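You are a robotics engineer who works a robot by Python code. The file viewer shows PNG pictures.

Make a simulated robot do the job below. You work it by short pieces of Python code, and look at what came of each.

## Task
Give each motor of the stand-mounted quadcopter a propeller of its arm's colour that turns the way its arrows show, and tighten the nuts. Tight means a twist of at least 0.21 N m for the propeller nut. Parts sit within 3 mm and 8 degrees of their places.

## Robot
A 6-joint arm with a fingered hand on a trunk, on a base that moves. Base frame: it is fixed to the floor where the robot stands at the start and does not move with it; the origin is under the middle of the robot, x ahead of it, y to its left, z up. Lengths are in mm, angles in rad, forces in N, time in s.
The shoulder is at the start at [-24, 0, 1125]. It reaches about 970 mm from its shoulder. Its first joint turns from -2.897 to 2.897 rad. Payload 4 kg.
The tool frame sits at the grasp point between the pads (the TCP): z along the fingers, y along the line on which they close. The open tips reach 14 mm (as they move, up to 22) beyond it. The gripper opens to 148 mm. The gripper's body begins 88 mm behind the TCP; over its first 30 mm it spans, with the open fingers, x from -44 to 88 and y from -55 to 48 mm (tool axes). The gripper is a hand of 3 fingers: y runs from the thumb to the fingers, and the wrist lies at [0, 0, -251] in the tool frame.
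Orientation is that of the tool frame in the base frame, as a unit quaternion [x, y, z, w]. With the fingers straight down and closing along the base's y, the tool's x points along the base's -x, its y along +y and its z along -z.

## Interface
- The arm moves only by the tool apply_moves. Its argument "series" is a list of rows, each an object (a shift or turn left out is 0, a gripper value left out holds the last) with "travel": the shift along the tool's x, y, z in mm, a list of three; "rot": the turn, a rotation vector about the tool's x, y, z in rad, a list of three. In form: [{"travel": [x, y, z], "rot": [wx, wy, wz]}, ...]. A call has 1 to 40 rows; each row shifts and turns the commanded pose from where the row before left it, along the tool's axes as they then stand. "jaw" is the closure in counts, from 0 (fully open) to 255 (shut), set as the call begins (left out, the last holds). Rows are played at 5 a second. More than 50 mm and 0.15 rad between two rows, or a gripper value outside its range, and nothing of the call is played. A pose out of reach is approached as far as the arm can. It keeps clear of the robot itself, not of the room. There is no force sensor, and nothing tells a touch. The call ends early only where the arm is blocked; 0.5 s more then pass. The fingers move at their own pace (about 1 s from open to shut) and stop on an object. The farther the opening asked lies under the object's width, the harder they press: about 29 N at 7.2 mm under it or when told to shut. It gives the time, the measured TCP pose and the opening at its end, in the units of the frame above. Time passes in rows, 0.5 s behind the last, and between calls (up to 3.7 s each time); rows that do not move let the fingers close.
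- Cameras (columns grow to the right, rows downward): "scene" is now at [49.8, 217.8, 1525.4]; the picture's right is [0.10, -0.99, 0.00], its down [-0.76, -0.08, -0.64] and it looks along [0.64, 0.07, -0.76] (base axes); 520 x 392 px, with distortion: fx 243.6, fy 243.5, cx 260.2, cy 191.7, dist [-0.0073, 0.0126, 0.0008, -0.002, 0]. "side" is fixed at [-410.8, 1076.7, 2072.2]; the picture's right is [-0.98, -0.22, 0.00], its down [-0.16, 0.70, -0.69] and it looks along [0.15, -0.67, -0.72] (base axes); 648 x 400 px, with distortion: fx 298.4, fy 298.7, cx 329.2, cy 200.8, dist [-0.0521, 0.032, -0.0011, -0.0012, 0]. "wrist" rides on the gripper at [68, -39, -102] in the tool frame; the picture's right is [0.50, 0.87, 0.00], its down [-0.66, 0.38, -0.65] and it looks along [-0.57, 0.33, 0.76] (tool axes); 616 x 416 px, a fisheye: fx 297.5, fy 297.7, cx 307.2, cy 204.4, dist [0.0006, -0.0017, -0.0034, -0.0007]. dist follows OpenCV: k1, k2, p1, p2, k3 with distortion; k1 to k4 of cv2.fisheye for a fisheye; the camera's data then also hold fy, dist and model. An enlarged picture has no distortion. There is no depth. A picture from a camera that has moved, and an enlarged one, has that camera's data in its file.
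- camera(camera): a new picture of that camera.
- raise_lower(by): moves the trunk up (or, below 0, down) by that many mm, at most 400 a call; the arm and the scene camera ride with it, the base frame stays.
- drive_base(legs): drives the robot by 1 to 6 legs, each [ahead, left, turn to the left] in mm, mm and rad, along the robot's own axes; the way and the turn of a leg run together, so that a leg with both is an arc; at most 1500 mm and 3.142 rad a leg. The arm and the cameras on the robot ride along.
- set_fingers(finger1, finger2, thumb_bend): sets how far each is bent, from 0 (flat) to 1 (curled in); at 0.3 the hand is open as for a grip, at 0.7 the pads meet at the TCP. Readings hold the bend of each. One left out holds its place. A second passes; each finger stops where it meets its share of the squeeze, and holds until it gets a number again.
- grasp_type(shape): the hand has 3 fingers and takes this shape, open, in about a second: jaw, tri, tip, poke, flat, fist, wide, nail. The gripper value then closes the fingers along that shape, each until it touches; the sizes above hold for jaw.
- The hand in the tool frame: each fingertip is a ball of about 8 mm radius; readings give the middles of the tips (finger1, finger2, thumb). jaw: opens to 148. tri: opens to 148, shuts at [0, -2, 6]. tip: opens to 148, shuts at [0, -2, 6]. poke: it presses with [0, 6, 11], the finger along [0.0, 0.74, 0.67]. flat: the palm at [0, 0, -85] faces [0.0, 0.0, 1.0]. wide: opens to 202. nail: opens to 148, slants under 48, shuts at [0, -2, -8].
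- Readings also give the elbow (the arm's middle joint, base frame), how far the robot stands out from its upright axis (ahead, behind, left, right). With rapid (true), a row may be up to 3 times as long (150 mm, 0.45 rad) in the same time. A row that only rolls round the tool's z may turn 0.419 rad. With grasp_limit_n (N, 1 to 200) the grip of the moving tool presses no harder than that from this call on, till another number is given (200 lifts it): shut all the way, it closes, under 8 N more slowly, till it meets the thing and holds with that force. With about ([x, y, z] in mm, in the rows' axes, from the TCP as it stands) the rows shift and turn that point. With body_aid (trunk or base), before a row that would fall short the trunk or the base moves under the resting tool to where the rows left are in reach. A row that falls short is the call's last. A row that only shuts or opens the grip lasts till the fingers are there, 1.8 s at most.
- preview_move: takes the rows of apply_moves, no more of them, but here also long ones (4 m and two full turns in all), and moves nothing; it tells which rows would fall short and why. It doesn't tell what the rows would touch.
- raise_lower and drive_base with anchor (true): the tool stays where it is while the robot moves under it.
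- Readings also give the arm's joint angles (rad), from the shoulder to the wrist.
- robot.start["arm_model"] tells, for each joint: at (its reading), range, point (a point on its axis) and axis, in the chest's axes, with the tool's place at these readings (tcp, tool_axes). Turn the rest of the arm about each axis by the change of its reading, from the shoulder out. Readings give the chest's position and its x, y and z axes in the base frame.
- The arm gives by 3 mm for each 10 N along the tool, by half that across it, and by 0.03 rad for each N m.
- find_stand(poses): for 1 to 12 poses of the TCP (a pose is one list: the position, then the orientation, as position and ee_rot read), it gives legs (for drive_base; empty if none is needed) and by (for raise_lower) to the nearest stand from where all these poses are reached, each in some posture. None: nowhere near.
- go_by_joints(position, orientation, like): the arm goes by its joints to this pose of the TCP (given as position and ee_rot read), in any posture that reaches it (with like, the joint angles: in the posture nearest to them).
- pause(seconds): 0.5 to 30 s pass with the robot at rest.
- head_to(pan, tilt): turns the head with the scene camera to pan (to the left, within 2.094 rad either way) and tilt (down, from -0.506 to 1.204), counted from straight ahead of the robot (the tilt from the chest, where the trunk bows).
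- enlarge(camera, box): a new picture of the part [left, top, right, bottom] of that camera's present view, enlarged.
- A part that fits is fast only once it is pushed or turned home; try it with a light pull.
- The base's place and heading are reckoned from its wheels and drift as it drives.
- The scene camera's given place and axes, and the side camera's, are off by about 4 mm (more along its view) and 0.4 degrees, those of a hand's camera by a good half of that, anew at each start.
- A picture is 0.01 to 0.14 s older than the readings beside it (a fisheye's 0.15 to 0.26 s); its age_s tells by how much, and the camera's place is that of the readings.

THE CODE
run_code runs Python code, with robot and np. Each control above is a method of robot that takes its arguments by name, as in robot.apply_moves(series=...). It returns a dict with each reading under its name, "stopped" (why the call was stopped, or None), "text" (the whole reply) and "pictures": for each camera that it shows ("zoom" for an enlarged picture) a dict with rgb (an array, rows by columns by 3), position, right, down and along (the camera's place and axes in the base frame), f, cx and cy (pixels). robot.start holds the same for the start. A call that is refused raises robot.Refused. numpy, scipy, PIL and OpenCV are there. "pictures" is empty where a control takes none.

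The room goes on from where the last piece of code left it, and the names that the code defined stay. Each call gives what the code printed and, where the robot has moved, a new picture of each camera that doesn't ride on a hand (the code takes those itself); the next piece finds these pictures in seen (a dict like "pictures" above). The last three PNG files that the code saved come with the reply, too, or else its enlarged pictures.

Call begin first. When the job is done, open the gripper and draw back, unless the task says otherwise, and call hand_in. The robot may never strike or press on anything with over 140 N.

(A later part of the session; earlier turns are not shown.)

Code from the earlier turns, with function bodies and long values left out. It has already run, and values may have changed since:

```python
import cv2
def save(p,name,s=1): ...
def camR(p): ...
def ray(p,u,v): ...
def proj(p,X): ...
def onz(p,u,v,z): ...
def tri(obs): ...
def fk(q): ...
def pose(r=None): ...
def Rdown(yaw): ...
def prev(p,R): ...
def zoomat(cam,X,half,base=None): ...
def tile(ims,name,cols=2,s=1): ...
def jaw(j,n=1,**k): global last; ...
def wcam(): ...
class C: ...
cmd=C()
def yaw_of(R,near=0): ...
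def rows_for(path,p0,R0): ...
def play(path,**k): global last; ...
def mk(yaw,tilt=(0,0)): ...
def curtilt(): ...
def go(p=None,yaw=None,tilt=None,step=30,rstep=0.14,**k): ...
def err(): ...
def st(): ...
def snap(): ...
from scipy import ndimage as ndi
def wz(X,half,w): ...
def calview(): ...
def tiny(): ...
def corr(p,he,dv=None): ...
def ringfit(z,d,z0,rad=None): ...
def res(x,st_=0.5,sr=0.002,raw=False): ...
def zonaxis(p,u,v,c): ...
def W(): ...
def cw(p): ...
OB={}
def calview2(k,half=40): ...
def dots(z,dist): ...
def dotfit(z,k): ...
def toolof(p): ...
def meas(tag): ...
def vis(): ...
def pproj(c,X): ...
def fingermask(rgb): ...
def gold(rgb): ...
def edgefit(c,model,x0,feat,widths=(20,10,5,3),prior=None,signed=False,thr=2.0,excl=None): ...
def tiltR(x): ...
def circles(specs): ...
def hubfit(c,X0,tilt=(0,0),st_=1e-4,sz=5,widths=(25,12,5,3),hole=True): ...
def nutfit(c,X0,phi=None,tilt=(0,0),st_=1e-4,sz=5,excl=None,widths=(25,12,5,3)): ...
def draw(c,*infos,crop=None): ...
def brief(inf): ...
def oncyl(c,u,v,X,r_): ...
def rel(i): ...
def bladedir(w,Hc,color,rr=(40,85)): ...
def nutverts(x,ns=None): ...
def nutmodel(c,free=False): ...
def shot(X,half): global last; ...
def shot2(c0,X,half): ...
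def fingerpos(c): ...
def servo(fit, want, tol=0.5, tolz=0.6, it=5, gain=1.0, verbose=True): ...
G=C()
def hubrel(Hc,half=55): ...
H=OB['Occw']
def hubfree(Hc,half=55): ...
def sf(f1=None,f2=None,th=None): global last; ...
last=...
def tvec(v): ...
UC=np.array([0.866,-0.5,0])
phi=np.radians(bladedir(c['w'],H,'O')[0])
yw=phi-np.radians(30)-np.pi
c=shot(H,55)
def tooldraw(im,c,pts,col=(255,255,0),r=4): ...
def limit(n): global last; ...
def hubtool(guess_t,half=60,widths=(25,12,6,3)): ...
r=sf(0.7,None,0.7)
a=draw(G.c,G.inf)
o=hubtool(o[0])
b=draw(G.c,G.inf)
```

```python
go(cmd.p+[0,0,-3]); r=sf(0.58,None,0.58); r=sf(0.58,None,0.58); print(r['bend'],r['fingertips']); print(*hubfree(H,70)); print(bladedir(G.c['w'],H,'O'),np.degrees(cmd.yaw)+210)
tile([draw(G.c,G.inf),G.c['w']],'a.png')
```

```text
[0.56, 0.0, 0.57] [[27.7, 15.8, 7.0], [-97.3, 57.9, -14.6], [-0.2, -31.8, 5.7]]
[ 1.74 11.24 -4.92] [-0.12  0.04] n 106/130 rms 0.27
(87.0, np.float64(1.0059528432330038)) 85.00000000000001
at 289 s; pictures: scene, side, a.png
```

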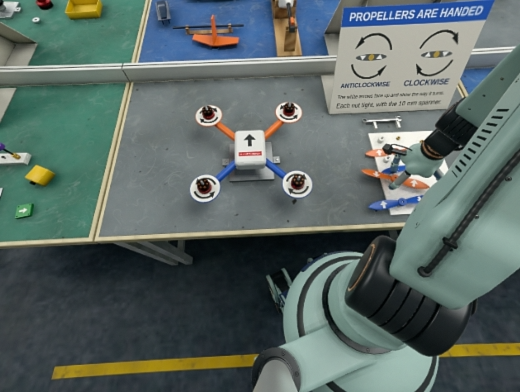

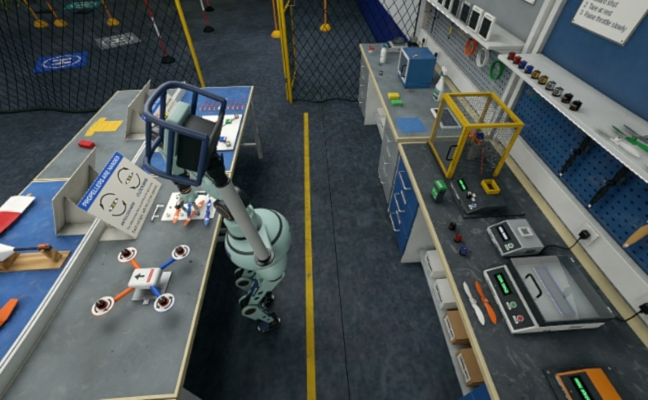

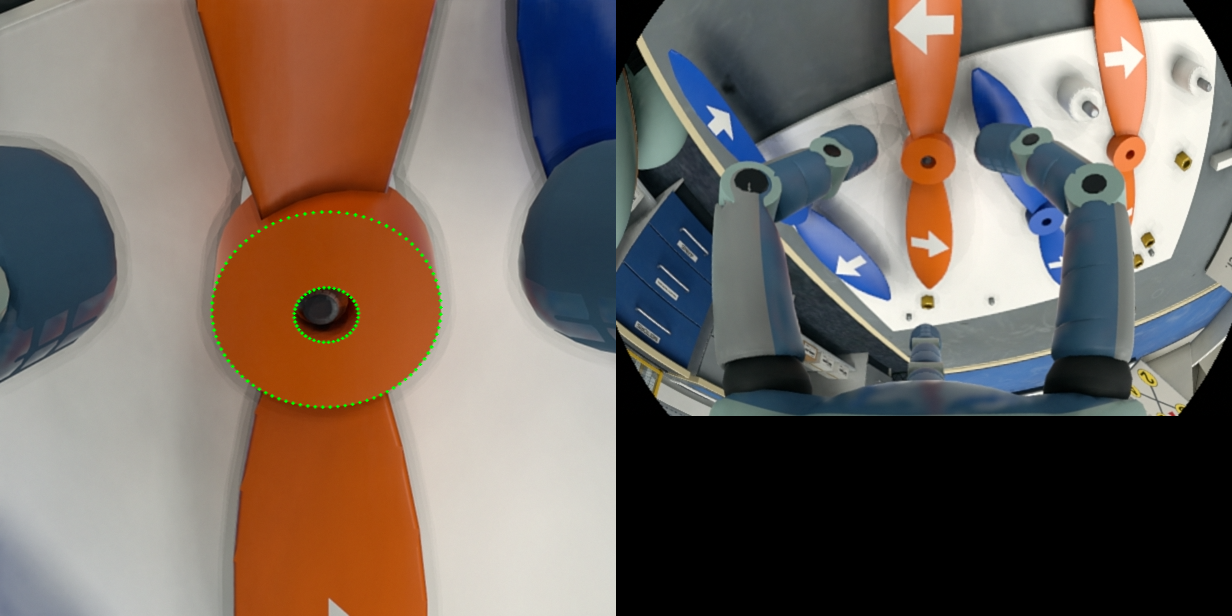

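```python
UR=np.array([0.5,0.866,0])
def fmask2(rgb):
    f=ndi.gaussian_filter(rgb.astype(float),(1,1,0));R,G_,B=f[...,0],f[...,1],f[...,2]
    return ndi.binary_opening((B>R+8)&(G_>R+3)&(B<1.75*G_)&(B<150),iterations=2)
def inner(c,Xc):
    # innermost points of left and right finger, in mm from the point Xc across the picture
    m=fmask2(c['rgb']); u0,v0=pproj(c,Xc[None])[0]; s=c['f']/((Xc-c['position'])@c['along']); o=[]
    band=np.zeros_like(m); band[max(0,int(v0-7*s)):int(v0+5*s)]=True
    for sg in (-1,1):
        yy,xx_=np.nonzero(m&band); k=(xx_-u0)*sg>0; d=(xx_[k]-u0)*sg
        if k.sum()<20: o+=[np.nan,np.nan]; continue
        dm=np.percentile(d,0.2); o+=[dm/s,(yy[k][d<dm+2].mean()-v0)/s]
    return np.array(o)
ims=[]
for b in (0.6,0.61,0.62,0.63,0.64):
    r=sf(b,None,b); o=hubtool(UC*11.5+[0,0,4.9]); print(b,r['bend'],last['fingertips'][0],last['fingertips'][2],*o,inner(G.c,G.x[:3])); ims.append(draw(G.c,G.inf))
tile(ims[-2:],'a.png')
```

```text
0.6 [0.6, 0.0, 0.6] [23.9, 12.5, 5.9] [-0.4, -26.3, 5.7] [10.2  -4.98  4.95] [-0.18  0.09] n 109/130 rms 0.35 [15.98 -3.38 14.7  -4.62]
0.61 [0.61, 0.0, 0.61] [21.2, 12.5, 6.5] [0.0, -25.1, 6.1] [10.22 -4.99  4.93] [-0.13  0.08] n 108/130 rms 0.36 [14.97 -2.91 12.92 -4.07]
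0.62 [0.62, 0.0, 0.62] [20.2, 11.7, 6.3] [0.8, -23.3, 5.7] [10.23 -4.99  4.92] [-0.15  0.04] n 108/130 rms 0.38 [13.27 -1.93 11.74 -3.05]
0.63 [0.63, 0.0, 0.63] [19.1, 9.8, 6.5] [-0.4, -20.8, 5.9] [ 9.51 -5.66  4.88] [-0.1   0.09] n 98/130 rms 0.39 [11.01 -0.39 11.18 -1.46]
0.64 [0.64, 0.0, 0.65] [17.7, 9.4, 6.7] [-0.2, -19.1, 6.1] [ 9.48 -5.08  4.53] [0.31 0.14] n 86/130 rms 0.40 [ 9.13  0.39  9.43 -0.35]
at 296 s; pictures: scene, side, a.png
```

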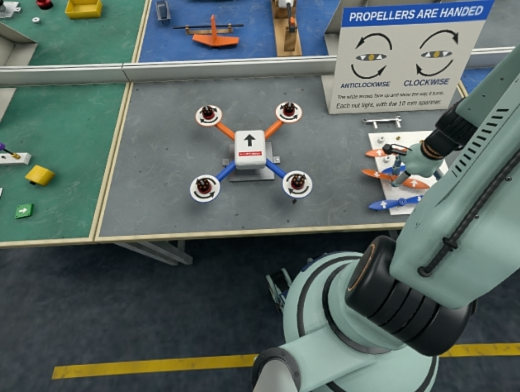

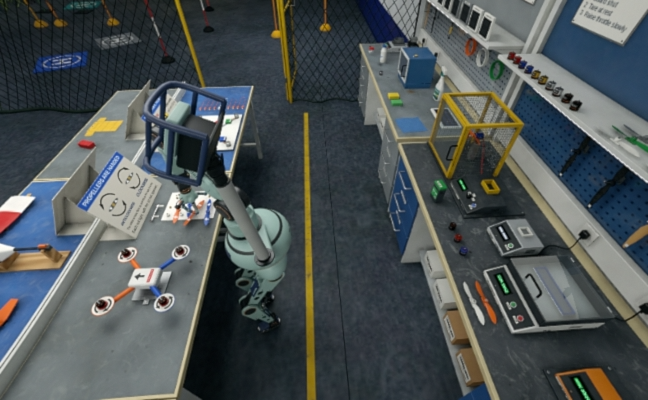

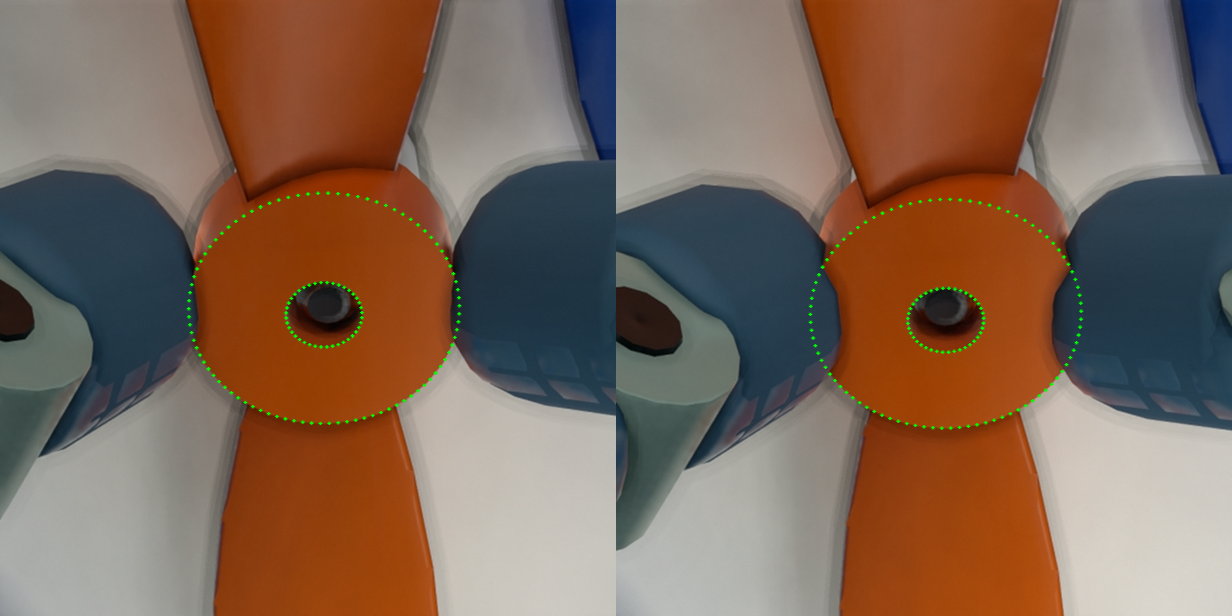

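```python
for dz in (3,3,4,10):
    go(cmd.p+[0,0,dz],step=4); o=hubtool(o[0]); print(dz,*o,inner(G.c,G.x[:3]))
last=robot.pause(seconds=5); o=hubtool(o[0]); print(*o)
tile([draw(G.c,G.inf),G.c['w']],'a.png')
```

```text
3 [ 9.24 -5.08  4.4 ] [1.53 0.26] n 92/130 rms 0.38 [ 9.11  0.16  9.44 -0.47]
3 [ 9.22 -4.98  4.39] [1.26 0.18] n 82/130 rms 0.42 [ 9.2   0.05  9.32 -0.38]
4 [11.18 -7.43  2.03] [ 1.17 22.46] n 11/130 rms 0.35 [ 7.12  0.62  9.02 -1.1 ]
10 [10.43 -8.52  1.85] [-4.07  5.48] n 4/130 rms 0.42 [ 5.87  0.33 10.41  0.05]
[ 11.6  -11.01  -2.41] [10.71 -3.74] n 13/130 rms 0.53
at 306 s; pictures: scene, side, a.png
```

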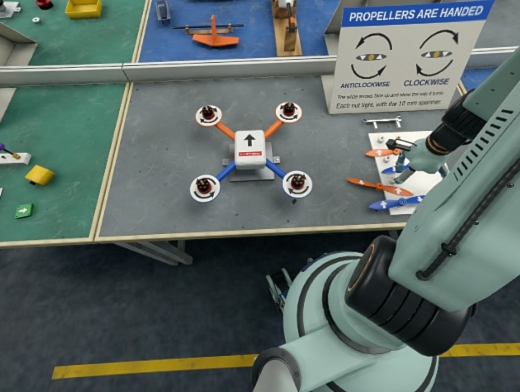

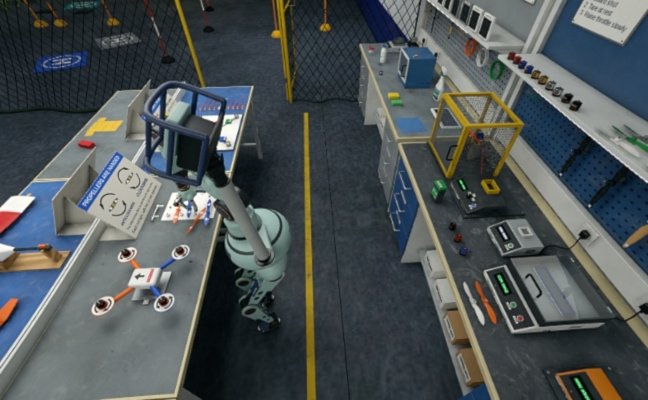

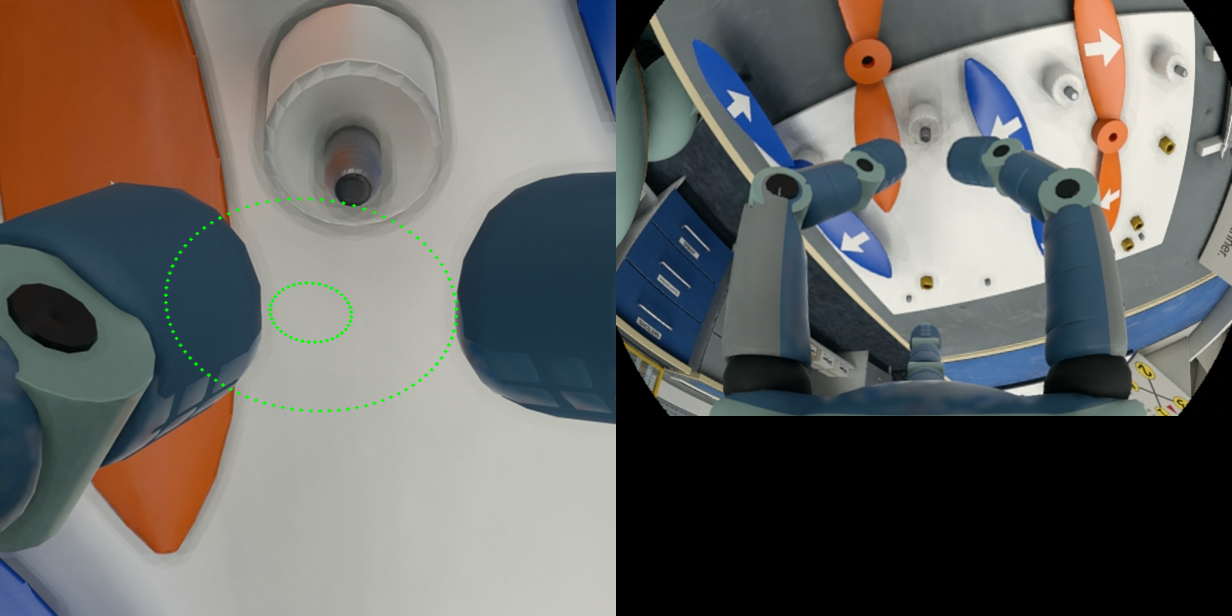

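```python
OB['Occw']=onz(cw(G.c['w']),867-616,61,832); print(OB['Occw'])
go(cmd.p+[0,0,30])
H=np.array([490.7,149,851.]); go(H-tvec(UC*12)+[0,0,40]); sf(0.57,None,0.57)
c=shot(H,55); xx,inf=hubfit(c,H,widths=(40,15,6,3)); print(xx,brief(inf)); H=xx[:3].copy(); OB['Bcw']=H; ph,_=bladedir(c['w'],H,'B'); print(ph)
go(None,np.radians(ph-210)); go(H-tvec(UC*12)+[0,0,22]); c=shot(H,55); print(bladedir(c['w'],H,'B'),np.degrees(cmd.yaw)+210)
servo(hubrel(H),tvec(UC*11.5+[0,0,20]),tol=0.7,it=3)
tile([G.c['w']],'a.png',1)
```

```text
[537.3  206.64 832.  ]
[489.28 152.17 852.54   0.     0.  ] n 20/130 rms 0.56
114.0
(112.0, np.float64(0.9141652677946046)) 113.99999999999999
Traceback (most recent call last):
  File "code43", line 7, in <module>
    servo(hubrel(H),tvec(UC*11.5+[0,0,20]),tol=0.7,it=3)
    ~~~~~^^^^^^^^^^^^^^^^^^^^^^^^^^^^^^^^^^^^^^^^^^^^^^^
  File "code32", line 6, in servo
    rel=fit(); e=rel-np.array(want,float)
  File "code32", line 17, in f
    assert inf['n']>55,brief(inf)
           ^^^^^^^^^^^
AssertionError: n 24/130 rms 0.70
at 312 s; pictures: scene, side, 840_zoom.png, 845_zoom.png, 848_zoom.png
```

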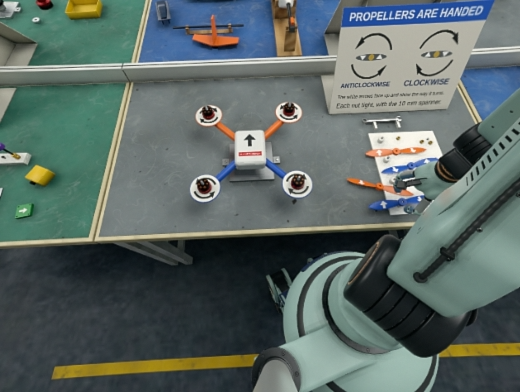

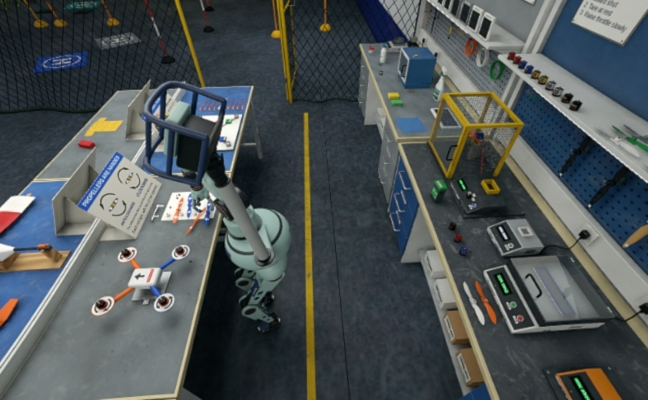

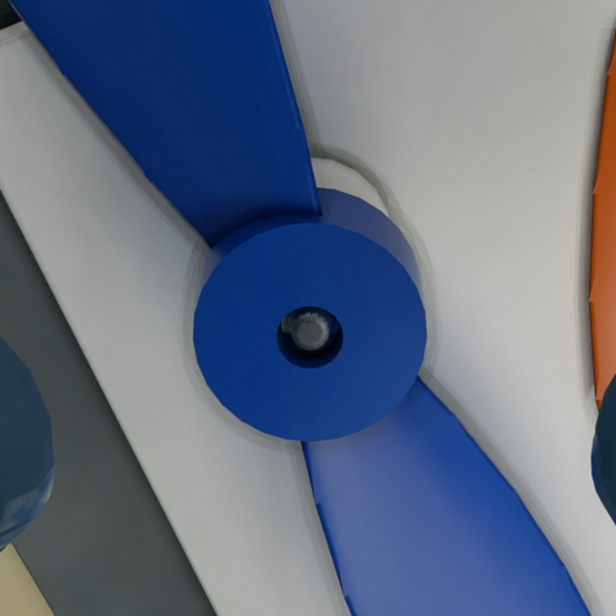

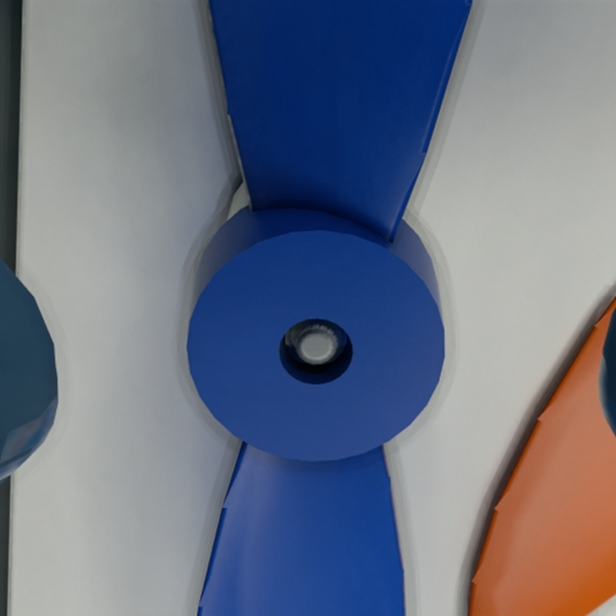

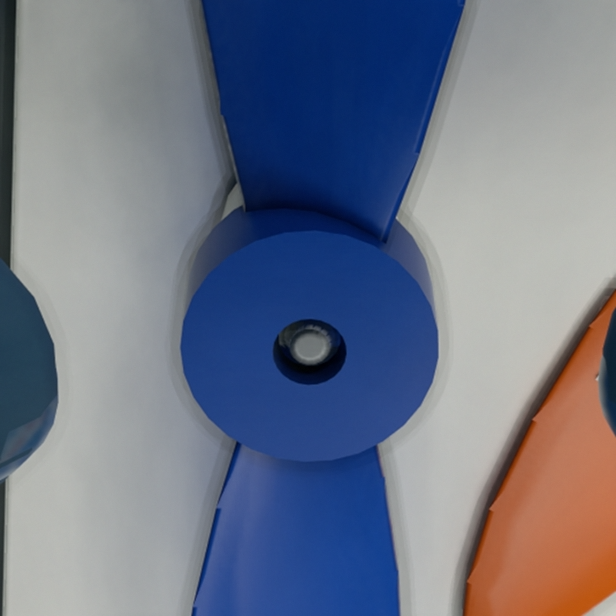

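```python
tiny()
def fmask2(rgb):
    f=ndi.gaussian_filter(rgb.astype(float),(1,1,0));R,G_,B=f[...,0],f[...,1],f[...,2]
    return ndi.binary_opening((B>R+8)&(G_>R+5)&(B<1.5*G_+3)&(B<150)&((G_-R)>0.42*(B-R)),iterations=3)
fingermask=fmask2
H=np.array([491,150,851.])
servo(hubrel(H),tvec(UC*11.5+[0,0,20]),tol=0.7,it=3); H=G.x[:3].copy()
go(cmd.p+[0,0,-15],step=5); servo(hubrel(H,70),tvec(UC*11+[0,0,5]),tol=0.6,it=3)
def uc(v): return np.array([v@UC,v@UR,v[2]])
o=[UC*11+[0,0,5]]
for b in (0.6,0.615,0.625,0.63):
    r=sf(b,None,b); o=hubtool(o[0]); print(b,uc(o[0]),*o[1:],inner(G.c,G.x[:3]))
go(cmd.p+[0,0,3])
for i in range(5):
    o=hubtool(o[0]); print(last['time_s'],uc(o[0]),*o[1:],inner(G.c,G.x[:3])); last=robot.pause(seconds=1.5)
tile([draw(G.c,G.inf)],'a.png',1)
```

```text
servo 0 err [-0.65 -2.03 -3.27] cmd [494.16 141.21 874.54]
  servo 1 err [ 0.08 -0.67  0.59] cmd [493.51 139.18 871.26]
  servo 0 err [0.45 0.78 0.81] cmd [493.51 139.18 856.26]
  servo 1 err [-0.29 -0.47 -0.33] cmd [493.96 139.96 857.07]
0.6 [10.72 -0.42  5.19] [-0.12  0.08] n 110/130 rms 0.35 [ 0.63 -1.85  0.3  -1.85]
0.615 [10.7  -0.42  5.21] [-0.15  0.1 ] n 105/130 rms 0.34 [ 0.56 -1.88  0.37 -1.86]
0.625 [10.75 -0.42  5.17] [-0.12  0.16] n 102/130 rms 0.34 [ 0.65 -1.84  0.37 -1.82]
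0.63 [10.74 -0.24  5.  ] [0.07 0.21] n 89/130 rms 0.33 [ 0.58 -1.98  0.44 -1.91]
323.0 [10.43 -0.27  8.81] [-0.16  0.11] n 90/130 rms 0.36 [ 0.55 -2.17  0.57 -2.05]
325.0 [10.49 -0.26  8.68] [-0.14  0.1 ] n 98/130 rms 0.35 [ 0.57 -2.18 11.24  1.19]
327.0 [10.46 -0.26  8.71] [-0.18  0.08] n 91/130 rms 0.35 [ 0.57 -2.13  0.52 -1.99]
329.0 [10.45 -0.26  8.73] [-0.17  0.04] n 94/130 rms 0.36 [ 0.57 -2.17  0.47 -2.07]
331.0 [10.42 -0.26  8.78] [-0.24  0.02] n 95/130 rms 0.36 [ 0.57 -2.15  0.56 -2.  ]
at 333 s; pictures: scene, side, t.png, a.png
```

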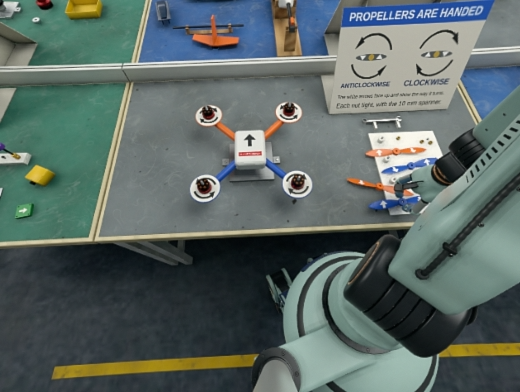

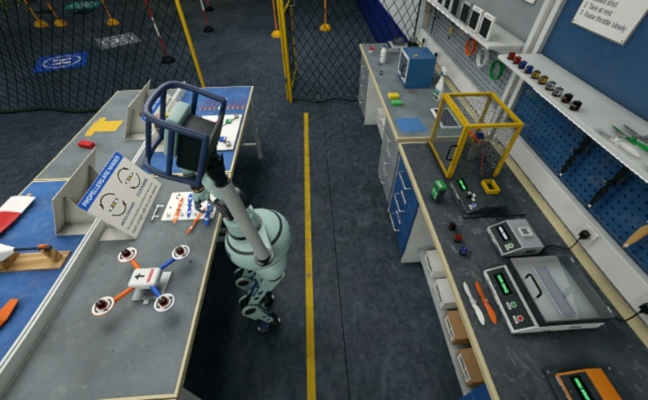

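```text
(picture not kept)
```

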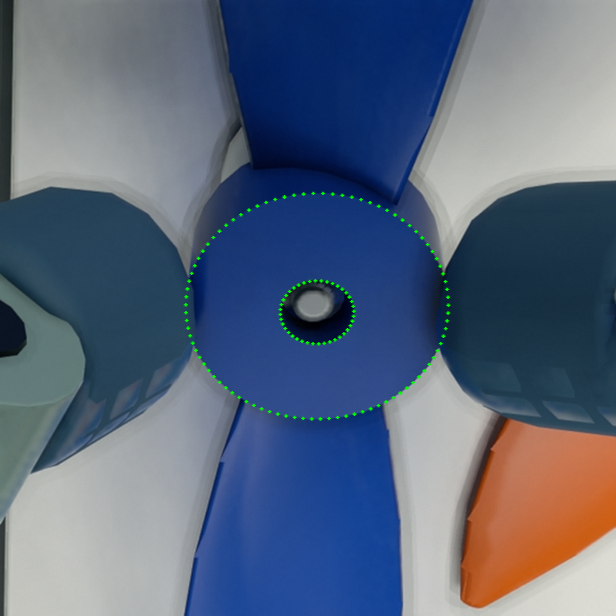

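```python
tiny()
def inner(c,Xc,dmin=5):
    m=fmask2(c['rgb']); u0,v0=pproj(c,Xc[None])[0]; s=c['f']/((Xc-c['position'])@c['along']); o=[]
    band=np.zeros_like(m); band[max(0,int(v0-7*s)):int(v0+5*s)]=True
    for sg in (-1,1):
        yy,xx_=np.nonzero(m&band); k=(xx_-u0)*sg>dmin*s; d=(xx_[k]-u0)*sg
        if k.sum()<20: o+=[np.nan,np.nan]; continue
        dm=np.percentile(d,0.2); o+=[dm/s,(yy[k][d<dm+2].mean()-v0)/s]
    return np.array(o)
for b in (0.633,0.636,0.639):
    go(cmd.p+[0,0,-3]); r=sf(b,None,b); o=hubtool(UC*10.6+[0,0,5.2]); print(b,uc(o[0]),*o[1:],inner(G.c,G.x[:3]))
    go(cmd.p+[0,0,3]); o=hubtool(o[0]+[0,0,1.5]); print('  lifted',uc(o[0]),*o[1:],inner(G.c,G.x[:3]))
    if o[0][2]<7: break
for i in range(5):
    last=robot.pause(seconds=1.5); o=hubtool(o[0]); print(last['time_s'],uc(o[0]),*o[1:],inner(G.c,G.x[:3]))
tile([draw(G.c,G.inf)],'t.png',1)
```

```text
0.633 [11.19 -0.37  5.66] [-0.19  0.1 ] n 94/130 rms 0.35 [10.74 -0.05 11.53  2.65]
  lifted [10.92 -0.61  8.71] [-0.15  0.11] n 100/130 rms 0.36 [10.5   1.88 11.72  3.75]
0.636 [10.89 -0.31  5.64] [-0.24  0.09] n 100/130 rms 0.37 [10.71  0.54 11.76  0.58]
  lifted [10.94 -0.22  8.6 ] [-0.01  0.03] n 100/130 rms 0.36 [10.92  0.77 11.52  3.06]
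0.639 [10.78 -0.3   5.69] [-0.27 -0.03] n 95/130 rms 0.38 [10.74 -0.14 11.76  0.95]
  lifted [10.92 -0.2   8.55] [-0.09  0.14] n 92/130 rms 0.36 [10.88 -0.16 11.52  2.71]
343.5 [10.8  -0.21  8.68] [-0.2   0.18] n 93/130 rms 0.36 [10.92 -0.38 11.44  3.3 ]
345.5 [10.8  -0.21  8.69] [-0.2   0.13] n 102/130 rms 0.36 [10.83 -0.12 11.44  3.22]
347.6 [10.88 -0.21  8.59] [-0.13  0.23] n 97/130 rms 0.36 [10.91 -0.77 11.44  3.35]
349.6 [10.82 -0.21  8.67] [-0.18  0.15] n 96/130 rms 0.36 [10.91  0.14 11.54  3.01]
351.6 [10.89 -0.22  8.56] [-0.09  0.19] n 94/130 rms 0.36 [10.9  -0.38 11.44  3.58]
at 352 s; pictures: scene, side, t.png
```

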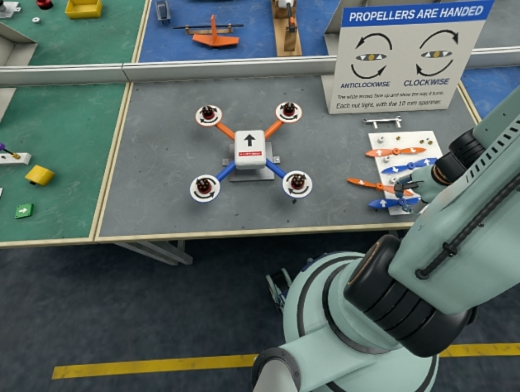

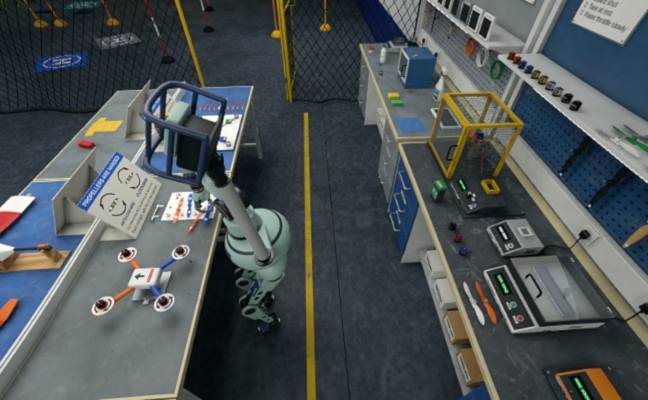

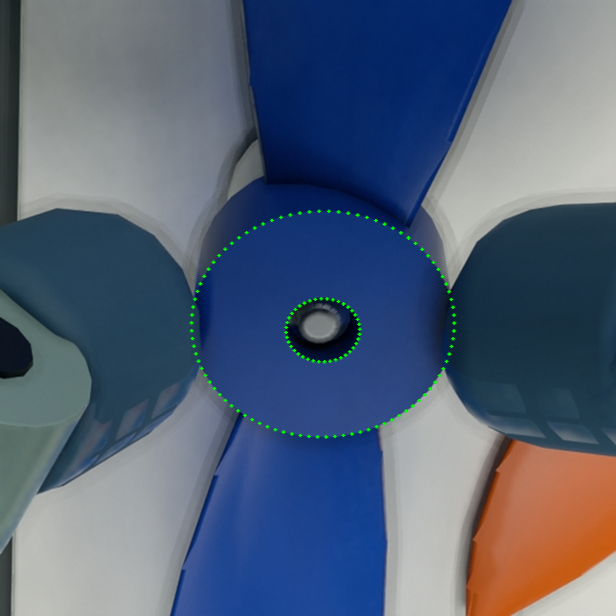

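```python
tiny()
for f1,th in ((0.643,None),(None,0.643)):
    go(cmd.p+[0,0,-3]); r=sf(f1,None,th); o=hubtool(UC*10.6+[0,0,5.5]); print(f1,th,last['fingertips'],uc(o[0]),*o[1:],inner(G.c,G.x[:3]))
    go(cmd.p+[0,0,3]); o=hubtool(o[0]+[0,0,1.5]); print('  lifted',uc(o[0]),*o[1:],inner(G.c,G.x[:3]))
    if o[0][2]<7: break
for i in range(5):
    last=robot.pause(seconds=1.5); o=hubtool(o[0]); print(last['time_s'],uc(o[0]),*o[1:],inner(G.c,G.x[:3]))
tile([draw(G.c,G.inf)],'t.png',1)
```

```text
0.643 None [[17.0, 8.9, 4.4], [-97.3, 57.9, -14.6], [-0.3, -21.5, 6.0]] [10.41 -0.93  5.46] [ 0.06 -1.04] n 88/130 rms 0.35 [10.21 -0.94 10.57  0.72]
  lifted [10.41 -1.13  7.23] [ 1.1  -4.68] n 86/130 rms 0.36 [10.   -0.35 10.92  1.92]
None 0.643 [[16.8, 11.3, 5.8], [-97.3, 57.9, -14.6], [-0.3, -18.8, 6.8]] [10.68 -1.12  4.14] [-0.77  0.92] n 88/130 rms 0.37 [ 9.45 -0.27 10.1   0.36]
  lifted [11.05 -1.39  4.91] [-3.34 -1.73] n 90/130 rms 0.38 [ 9.03 -0.21  9.81  0.82]
360.7 [10.15  0.11  5.21] [ 0.69 -0.09] n 84/130 rms 0.36 [ 8.66 -0.1   9.8   1.38]
362.7 [10.16  0.13  5.2 ] [ 0.66 -0.12] n 87/130 rms 0.38 [ 8.65 -0.    9.83  1.51]
364.7 [10.14  0.12  5.22] [ 0.68 -0.1 ] n 87/130 rms 0.37 [ 8.65 -0.09  9.85  1.25]
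366.7 [10.16  0.12  5.19] [ 0.73 -0.12] n 84/130 rms 0.36 [ 8.65 -0.07  9.83  1.22]
368.7 [10.14  0.13  5.23] [ 0.68 -0.05] n 92/130 rms 0.36 [ 8.65 -0.04  9.83  1.54]
at 369 s; pictures: scene, side, t.png
```

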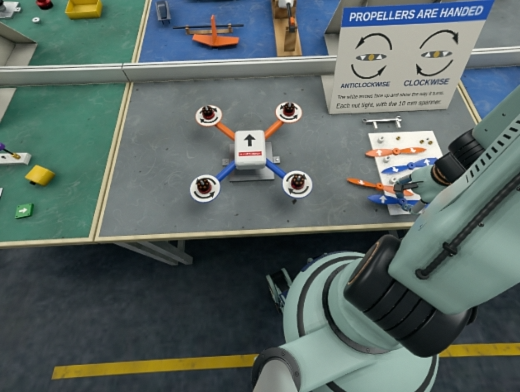

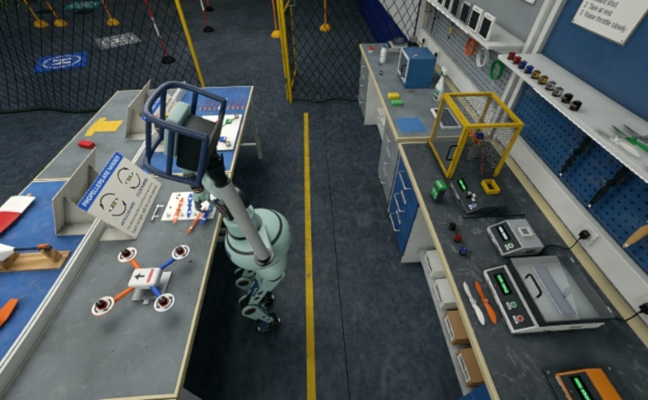

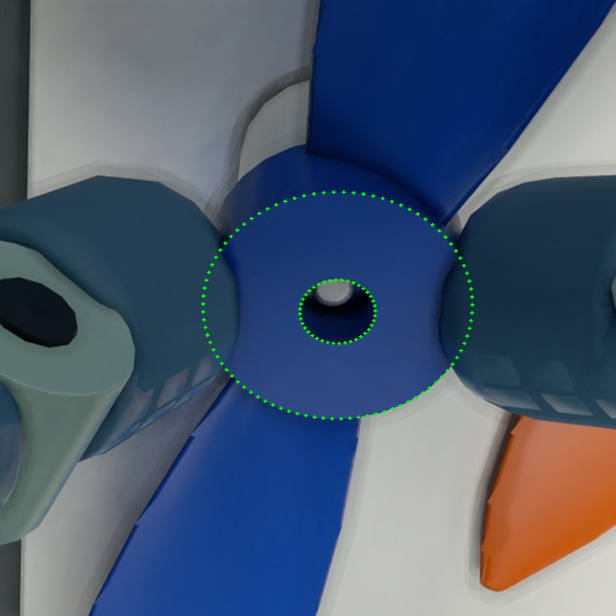

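```python
tiny()
def bl(col='B'):
    return (bladedir(G.c['w'],G.x[:3],col)[0]-np.degrees(cmd.yaw)-210+90)%180-90
def rep(tag,col='B'):
    global o
    o=hubtool(o[0]); print(tag,uc(o[0]),o[1],o[2][:8],inner(G.c,G.x[:3]),'blade %.0f'%bl(col),'hubW',G.x[:3])
rep('now')
for d in ([0.8,0],[0.8,0],[-0.8,0],[-0.8,0],[-0.8,0],[0.8,0]):
    go(cmd.p+tvec(UC*d[0]+UR*d[1])); rep(str(d))
for i in range(6):
    go(cmd.p+[0,0,-1]); rep('down %.1f'%cmd.p[2])
tile([draw(G.c,G.inf,crop=220)],'t.png',1)
```

```text
now [10.17  0.13  5.18] [ 0.72 -0.08] n 85/130 [ 8.65 -0.03  9.91  1.28] blade -19 hubW [491.   150.24 854.07]
[0.8, 0] [9.97 0.14 5.28] [-3.42 -1.58] n 79/130 [ 8.64 -0.24  9.78  0.96] blade -18 hubW [489.36 149.98 852.95]
[0.8, 0] [9.94 0.13 5.34] [-3.43 -1.7 ] n 89/130 [ 8.67 -0.28  9.86  0.67] blade -18 hubW [489.35 149.96 852.88]
[-0.8, 0] [10.93 -0.52  6.97] [-13.48  -2.28] n 83/130 [ 9.53  0.14 10.65 -1.15] blade -11 hubW [489.84 150.88 852.79]
[-0.8, 0] [11.01 -0.39  5.59] [-7.15  1.96] n 89/130 [ 9.1   0.66 10.14  0.24] blade -14 hubW [490.29 149.89 854.32]
[-0.8, 0] [11.28 -0.46  5.3 ] [-4.33  3.51] n 82/130 [ 9.    0.85 10.01  0.17] blade -15 hubW [490.46 150.56 853.41]
[0.8, 0] [11.27 -0.42  5.25] [-6.2   2.56] n 86/130 [ 9.07  0.75  9.97 -0.06] blade -14 hubW [489.08 150.01 854.03]
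down 859.1 [11.19 -0.45  5.46] [-6.39  2.5 ] n 92/130 [9.07 0.73 9.94 0.29] blade -15 hubW [491.   150.56 852.41]
down 858.1 [11.18 -0.51  5.3 ] [-5.45  2.78] n 84/130 [ 8.98  0.75  9.98 -0.09] blade -14 hubW [490.05 150.33 851.68]
down 857.1 [11.05 -0.61  4.89] [-2.94  2.13] n 86/130 [ 8.89  0.54  9.96 -0.16] blade -15 hubW [489.68 149.89 852.03]
down 856.1 [10.84 -0.71  4.43] [-0.12  0.4 ] n 85/130 [ 8.88  0.3  10.01  0.01] blade -16 hubW [488.52 149.06 851.3 ]
down 855.1 [10.9  -0.63  3.72] [0.13 0.41] n 90/130 [ 8.83  0.34  9.97 -0.23] blade -16 hubW [488.45 149.16 851.5 ]
down 854.1 [10.85 -0.51  2.94] [0.03 0.28] n 84/130 [ 9.05  0.24  9.81 -1.15] blade -16 hubW [489.23 149.46 850.62]
at 381 s; pictures: scene, side, t.png
```

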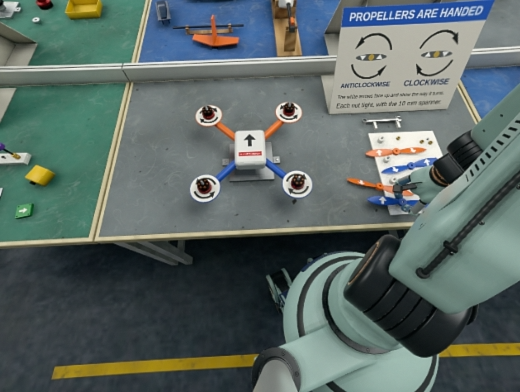

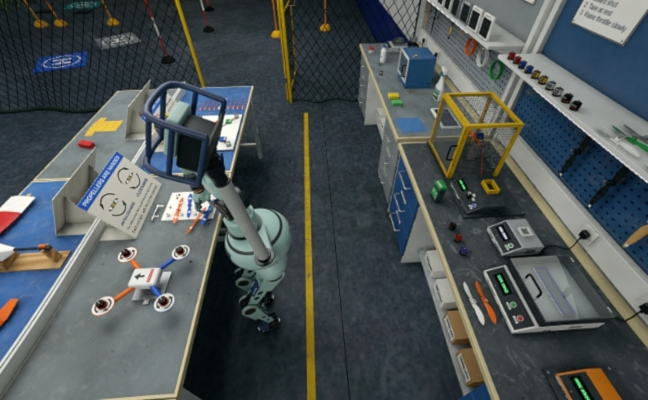

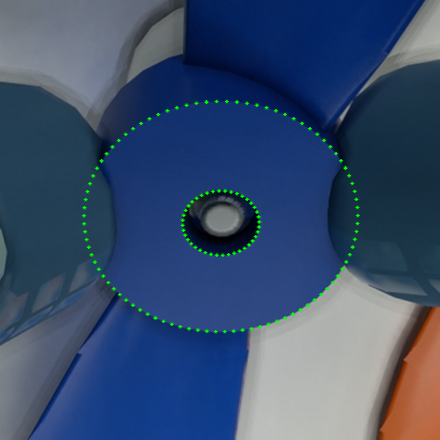

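```python
tiny()
go(cmd.p+[0,0,-1]); rep('down'); rep('again')
sf(0.6,None,0.6); rep('released'); rep('again')
go(cmd.p+[0,0,2.5]); rep('up')
for b in (0.62,0.63,0.64,0.65,0.66,0.67,0.68):
    sf(None,None,b); rep('thumb %.2f %s'%(b,last['fingertips'][2]))
sf(0.6,None,0.6); rep('released')
```

```text
down [10.72 -0.46  1.63] [0.02 0.36] n 86/130 [ 9.3  -0.06 10.   -1.08] blade -16 hubW [490.21 147.43 851.59]
again [10.78 -0.42  1.47] [0.02 0.33] n 92/130 [ 9.37 -0.05 10.02 -1.02] blade -16 hubW [490.12 147.49 851.75]
released [11.   -0.71  1.25] [-0.09  0.25] n 110/13 [13.   -6.27 15.49 -3.77] blade -17 hubW [489.87 147.52 851.51]
again [11.   -0.71  1.25] [-0.11  0.25] n 113/13 [13.28 -5.81 15.47 -3.06] blade -17 hubW [489.87 147.52 851.5 ]
up [11.09 -0.77  3.83] [-0.24  0.16] n 107/13 [11.33 -6.61 15.6  -2.97] blade -16 hubW [489.51 148.89 850.94]
thumb 0.62 [-0.8, -22.9, 6.0] [11.09 -0.77  3.78] [-0.23  0.14] n 109/13 [11.53 -4.23 15.67 -2.63] blade -17 hubW [489.51 148.89 850.99]
thumb 0.63 [0.4, -20.6, 6.4] [11.05 -0.39  3.7 ] [-0.16  0.17] n 102/13 [10.48 -0.18 15.29 -2.79] blade -17 hubW [489.87 149.01 851.06]
thumb 0.64 [-0.5, -19.2, 6.3] [10.62  0.33  3.5 ] [-1.23  2.03] n 93/130 [ 9.82  0.25 14.6  -3.14] blade -15 hubW [490.63 148.82 851.27]
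thumb 0.65 [-0.3, -19.1, 4.9] [10.82  0.51  2.97] [-3.05  5.06] n 108/13 [ 9.89  0.75 14.35 -3.58] blade -13 hubW [490.6  148.97 851.8 ]
thumb 0.66 [0.2, -18.0, 8.1] [10.71  0.07  3.56] [0.3  0.67] n 96/130 [ 9.98  0.11 14.84 -3.04] blade -21 hubW [490.14 148.81 851.3 ]
thumb 0.67 [0.0, -15.2, 6.2] [10.68  2.23  2.89] [-3.66  2.56] n 92/130 [ 8.34  1.96 13.48 -0.53] blade -10 hubW [490.42 148.77 852.  ]
thumb 0.68 [0.3, -12.3, 6.0] [11.82  3.23  2.55] [-2.7   0.13] n 87/130 [ 7.23  3.61 12.81 -1.1 ] blade 1 hubW [490.13 149.32 851.65]
released [10.97 -0.34  3.3 ] [0.36 0.31] n 83/130 [13.95 -6.29 15.2  -3.14] blade -26 hubW [489.24 148.49 853.32]
at 402 s; pictures: scene, side, t.png
```

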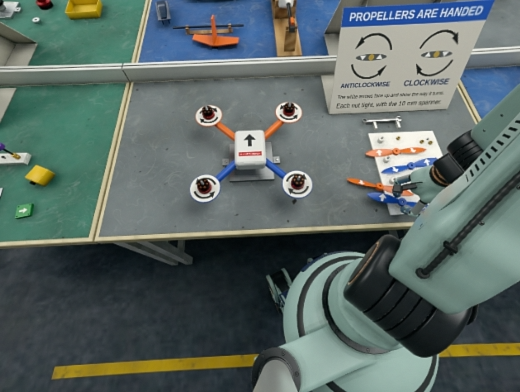

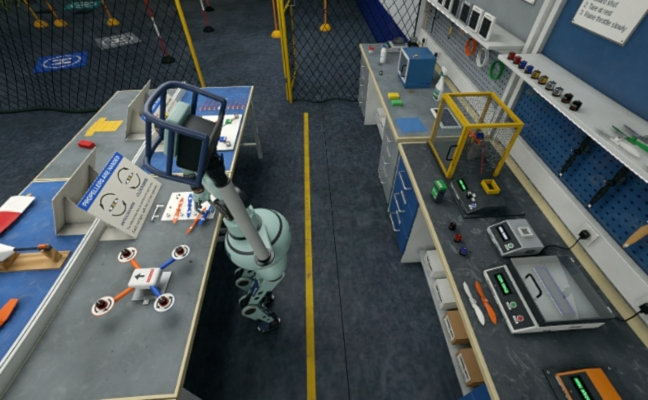

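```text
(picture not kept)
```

```python
tiny()
sf(0.57,None,0.57); rep('open'); a=G.c['w']['rgb']
go(cmd.p+[0,0,50],step=10); last=robot.grasp_type(shape='jaw'); jaw(205); print(last['fingertips'])
N=OB['nutA']; go([N[0],N[1],900],-1.494); go(N+[0,0,20])
def nutrel(Nc,phi=None,half=45):
    def f():
        c=shot(Nc-[0,0,3],half); xx,inf=nutfit(c,Nc,phi=phi,sz=0.5,widths=(35,15,6,3)); G.c,G.x,G.inf=c,xx,inf
        assert inf['n']>35,brief(inf)
        return xx[:3]-c['tool'][0]
    return f
servo(nutrel(N,0.6),[0,0,-15],it=3); go(cmd.p+[0,0,-7]); servo(nutrel(N,0.6),[0,0,-7.5],it=4,tol=0.5,tolz=0.6)
jaw(218); print(nutrel(N,0.6)(),last['opening'],last['fingertips'],inner(G.c,G.x[:3],2))
tile([draw(G.c,G.inf),a],'t.png')
```

```text
open [10.69 -0.38  3.79] [-0.1   0.12] n 112/13 [14.   -6.91 22.05 -6.26] blade -26 hubW [489.32 148.2  852.83]
[[18.7, 10.4, 6.0], [-18.6, 10.6, 5.9], [0.2, -22.1, 5.8]]
  servo 0 err [-1.14 -0.13 -5.02] cmd [729.95 152.27 855.2 ]
  servo 1 err [-1.12  0.05  0.05] cmd [728.81 152.14 850.18]
  servo 2 err [0.45 0.35 0.13] cmd [727.69 152.2  850.23]
  servo 0 err [ 0.77 -0.57 -1.05] cmd [727.69 152.2  843.23]
  servo 1 err [ 0.77 -0.4   0.72] cmd [728.46 151.63 842.17]
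  servo 2 err [-0.28  0.29  0.68] cmd [729.23 151.23 842.89]
  servo 3 err [-0.32  0.16 -0.5 ] cmd [728.95 151.52 843.57]
[-0.47  0.37 -7.64] 22.2 [[15.4, 8.6, 5.9], [-16.3, 9.5, 5.7], [-0.1, -18.1, 5.8]] [ 8.34 -5.93  8.14 -5.99]
at 420 s; pictures: scene, side, t.png
```

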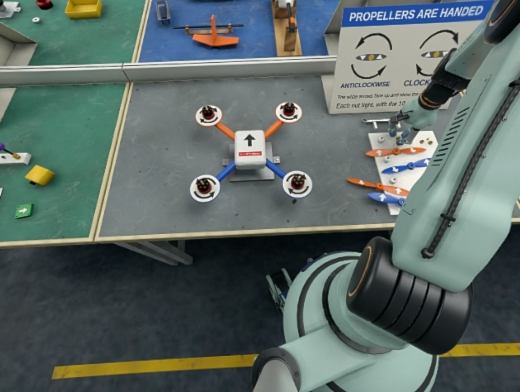

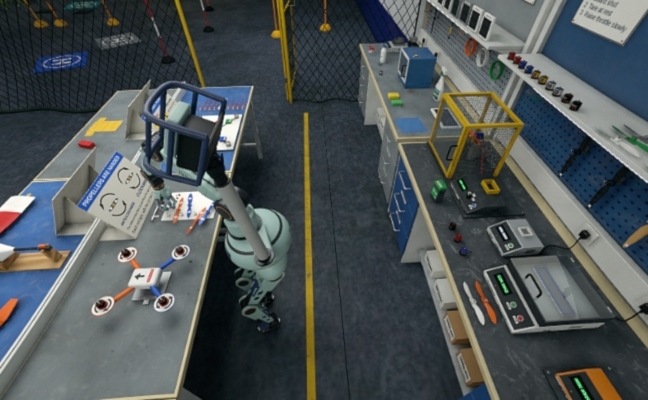

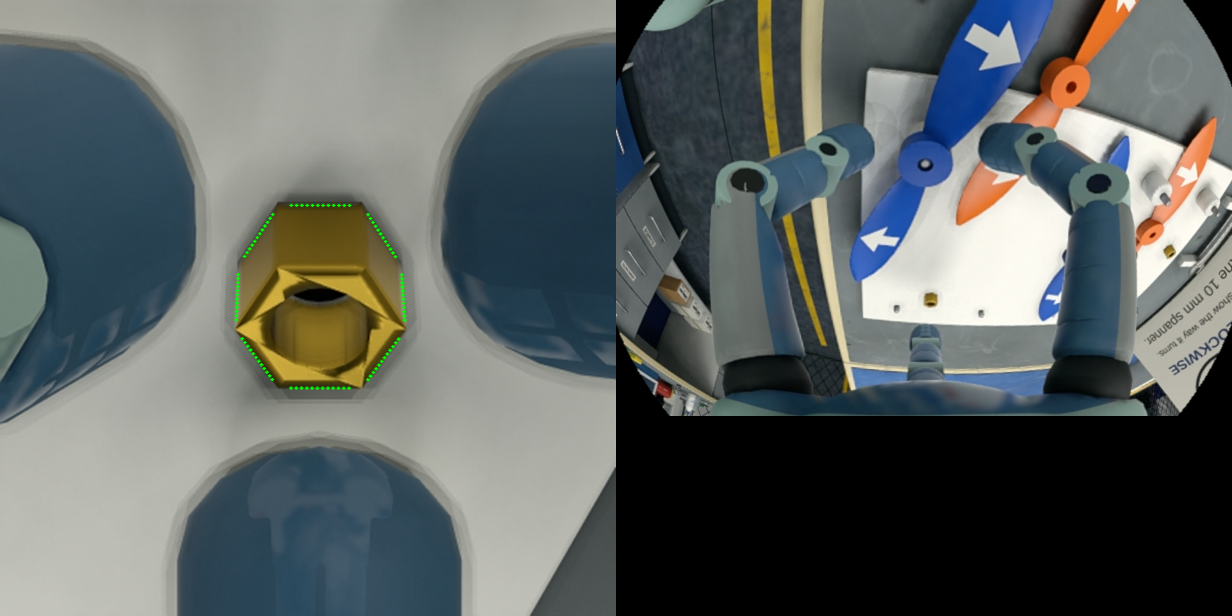

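```python
tiny()
go(cmd.p+[0,0,-1.3]); print(nutrel(N,0.6)())
def tz(Xt,half=40):
    c=shot(cmd.p+tvec(Xt),half); G.c=c; return c
a=tz([0,0,10])
r=jaw(255,grasp_limit_n=5); print(r['opening'],r['fingertips']); b=tz([0,0,10]); print(last['opening'],last['fingertips'])
go(cmd.p+[0,0,3]); c_=tz([0,0,10]); print(last['opening'],last['fingertips'])
last=robot.pause(seconds=4); d=tz([0,0,10]); print(last['opening'],last['fingertips'])
tile([i['rgb'][100:516,100:516] for i in (a,b,c_,d)],'t.png',4,0.8)
```

```text
[-0.38  0.23 -6.88]
5.8 [[9.2, 4.4, 5.2], [-10.3, 5.5, 6.3], [0.2, -8.5, 6.2]]
5.8 [[9.2, 4.4, 5.2], [-10.3, 5.5, 6.3], [0.2, -8.5, 6.2]]
5.9 [[6.2, 4.6, 5.0], [-7.9, 5.6, 3.7], [-0.2, -6.9, 5.4]]
5.9 [[6.2, 4.6, 5.0], [-7.9, 5.6, 3.7], [-0.2, -6.9, 5.4]]
at 429 s; pictures: scene, side, t.png
```

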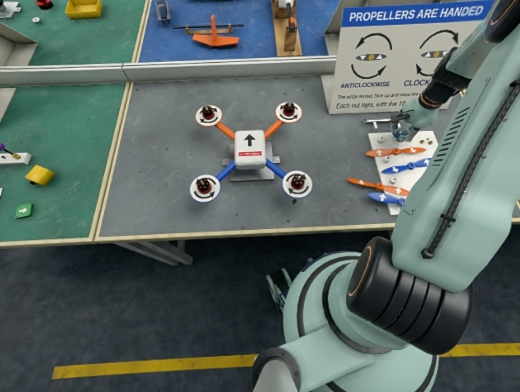

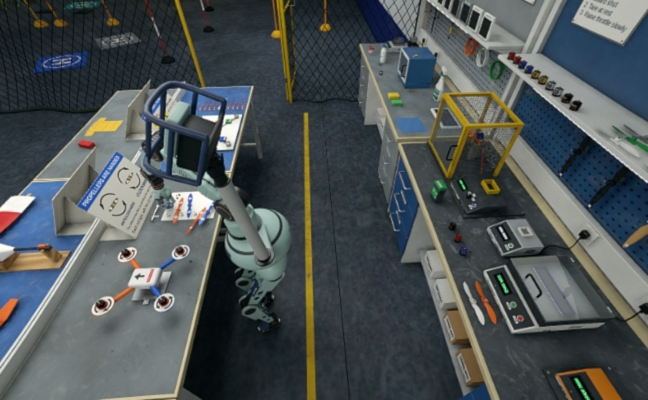

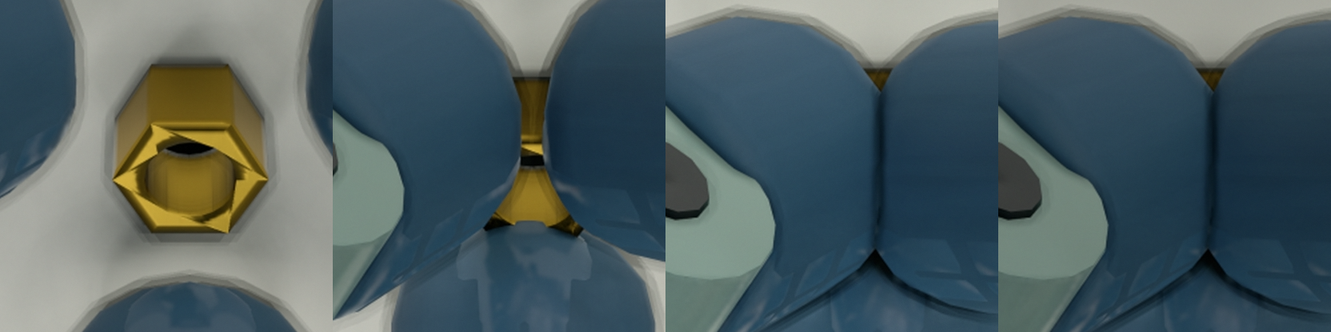

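```python
tiny()
jaw(205); print(nutrel(N,0.6)(),np.degrees(G.x[5])); go(cmd.p+[0,0,45]); last=robot.grasp_type(shape='nail'); jaw(212); print(last['opening'],last['fingertips'])
go(N+[0,0,6]); servo(nutrel(N,0.6),[0,0,-3],it=3); print(G.x)
for i in range(14):
    go(cmd.p+[0,0,-1]); rel=nutrel(N,0.6)(); c=shot2(G.c,OB['Ocw'],45); xx,inf=hubfit(c,OB['Ocw']+G.x[:3]-N)
    print('%.1f'%cmd.p[2],'nut rel',rel,'hub z %.2f'%(xx[2]-c['tool'][0][2]),inf['n'],np.array(last['fingertips'])[:,2])
tile([draw(G.c,G.inf)],'t.png',1)
```

```text
[  0.48   0.35 -10.04] 34.71081616803499
25.1 [[15.1, 8.3, -10.0], [-15.2, 9.7, -9.7], [-0.3, -20.4, -8.5]]
  servo 0 err [-0.72  1.32 -3.08] cmd [729.95 152.27 841.2 ]
  servo 1 err [-0.22 -0.38 -0.27] cmd [729.23 153.59 838.12]
[730.82 152.24 835.13   0.    -0.     0.6 ]
837.1 nut rel [-0.13 -0.45 -2.4 ] hub z -2.14 95 [-7.9 -8.1 -8.3]
836.1 nut rel [-0.02 -1.27 -1.1 ] hub z -1.12 88 [-7.9 -8.1 -8.3]
835.1 nut rel [ 0.01 -1.25  0.45] hub z 0.49 92 [-7.9 -8.1 -8.3]
834.1 nut rel [ 0.03 -1.3   1.38] hub z 1.40 92 [-7.9 -8.1 -8.3]
833.1 nut rel [ 0.11 -1.39  1.27] hub z 1.42 87 [-7.9 -8.1 -8.3]
832.1 nut rel [ 0.02 -1.26  3.5 ] hub z 3.37 86 [-7.9 -8.1 -8.3]
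831.1 nut rel [-0.33 -0.71  4.19] hub z 3.39 85 [-7.9 -8.1 -8.3]
830.1 nut rel [ 0.11 -1.25  5.01] hub z 4.99 92 [-7.9 -8.1 -8.3]
829.1 nut rel [ 0.15 -1.35  5.88] hub z 6.15 89 [-7.9 -8.1 -8.3]
828.1 nut rel [ 0.16 -1.31  6.94] hub z 6.93 82 [-7.9 -8.1 -8.3]
Traceback (most recent call last):
  File "code51", line 6, in <module>
    go(cmd.p+[0,0,-1]); rel=nutrel(N,0.6)(); c=shot2(G.c,OB['Ocw'],45); xx,inf=hubfit(c,OB['Ocw']+G.x[:3]-N)
                            ~~~~~~~~~~~~~^^
  File "code49", line 9, in f
    assert inf['n']>35,brief(inf)
           ^^^^^^^^^^^
AssertionError: n 32/96 rms 0.25
at 448 s; pictures: scene, side, t.png
```

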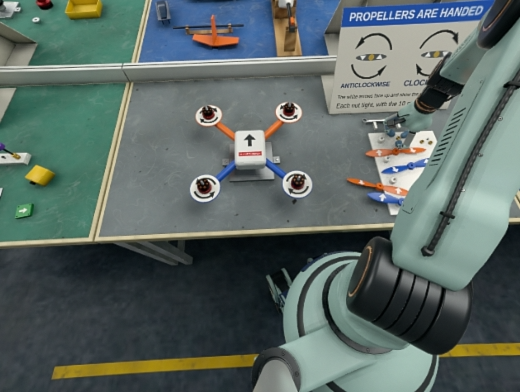

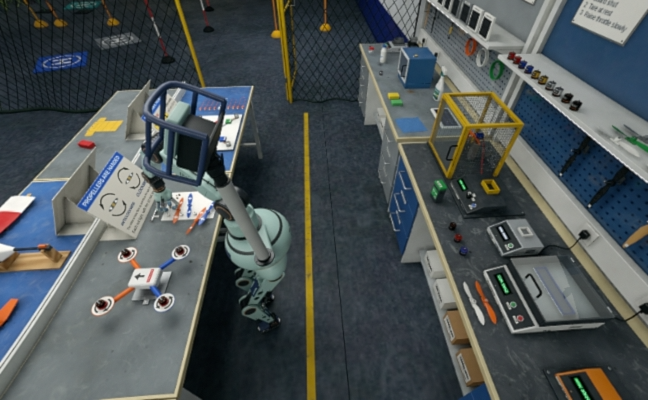

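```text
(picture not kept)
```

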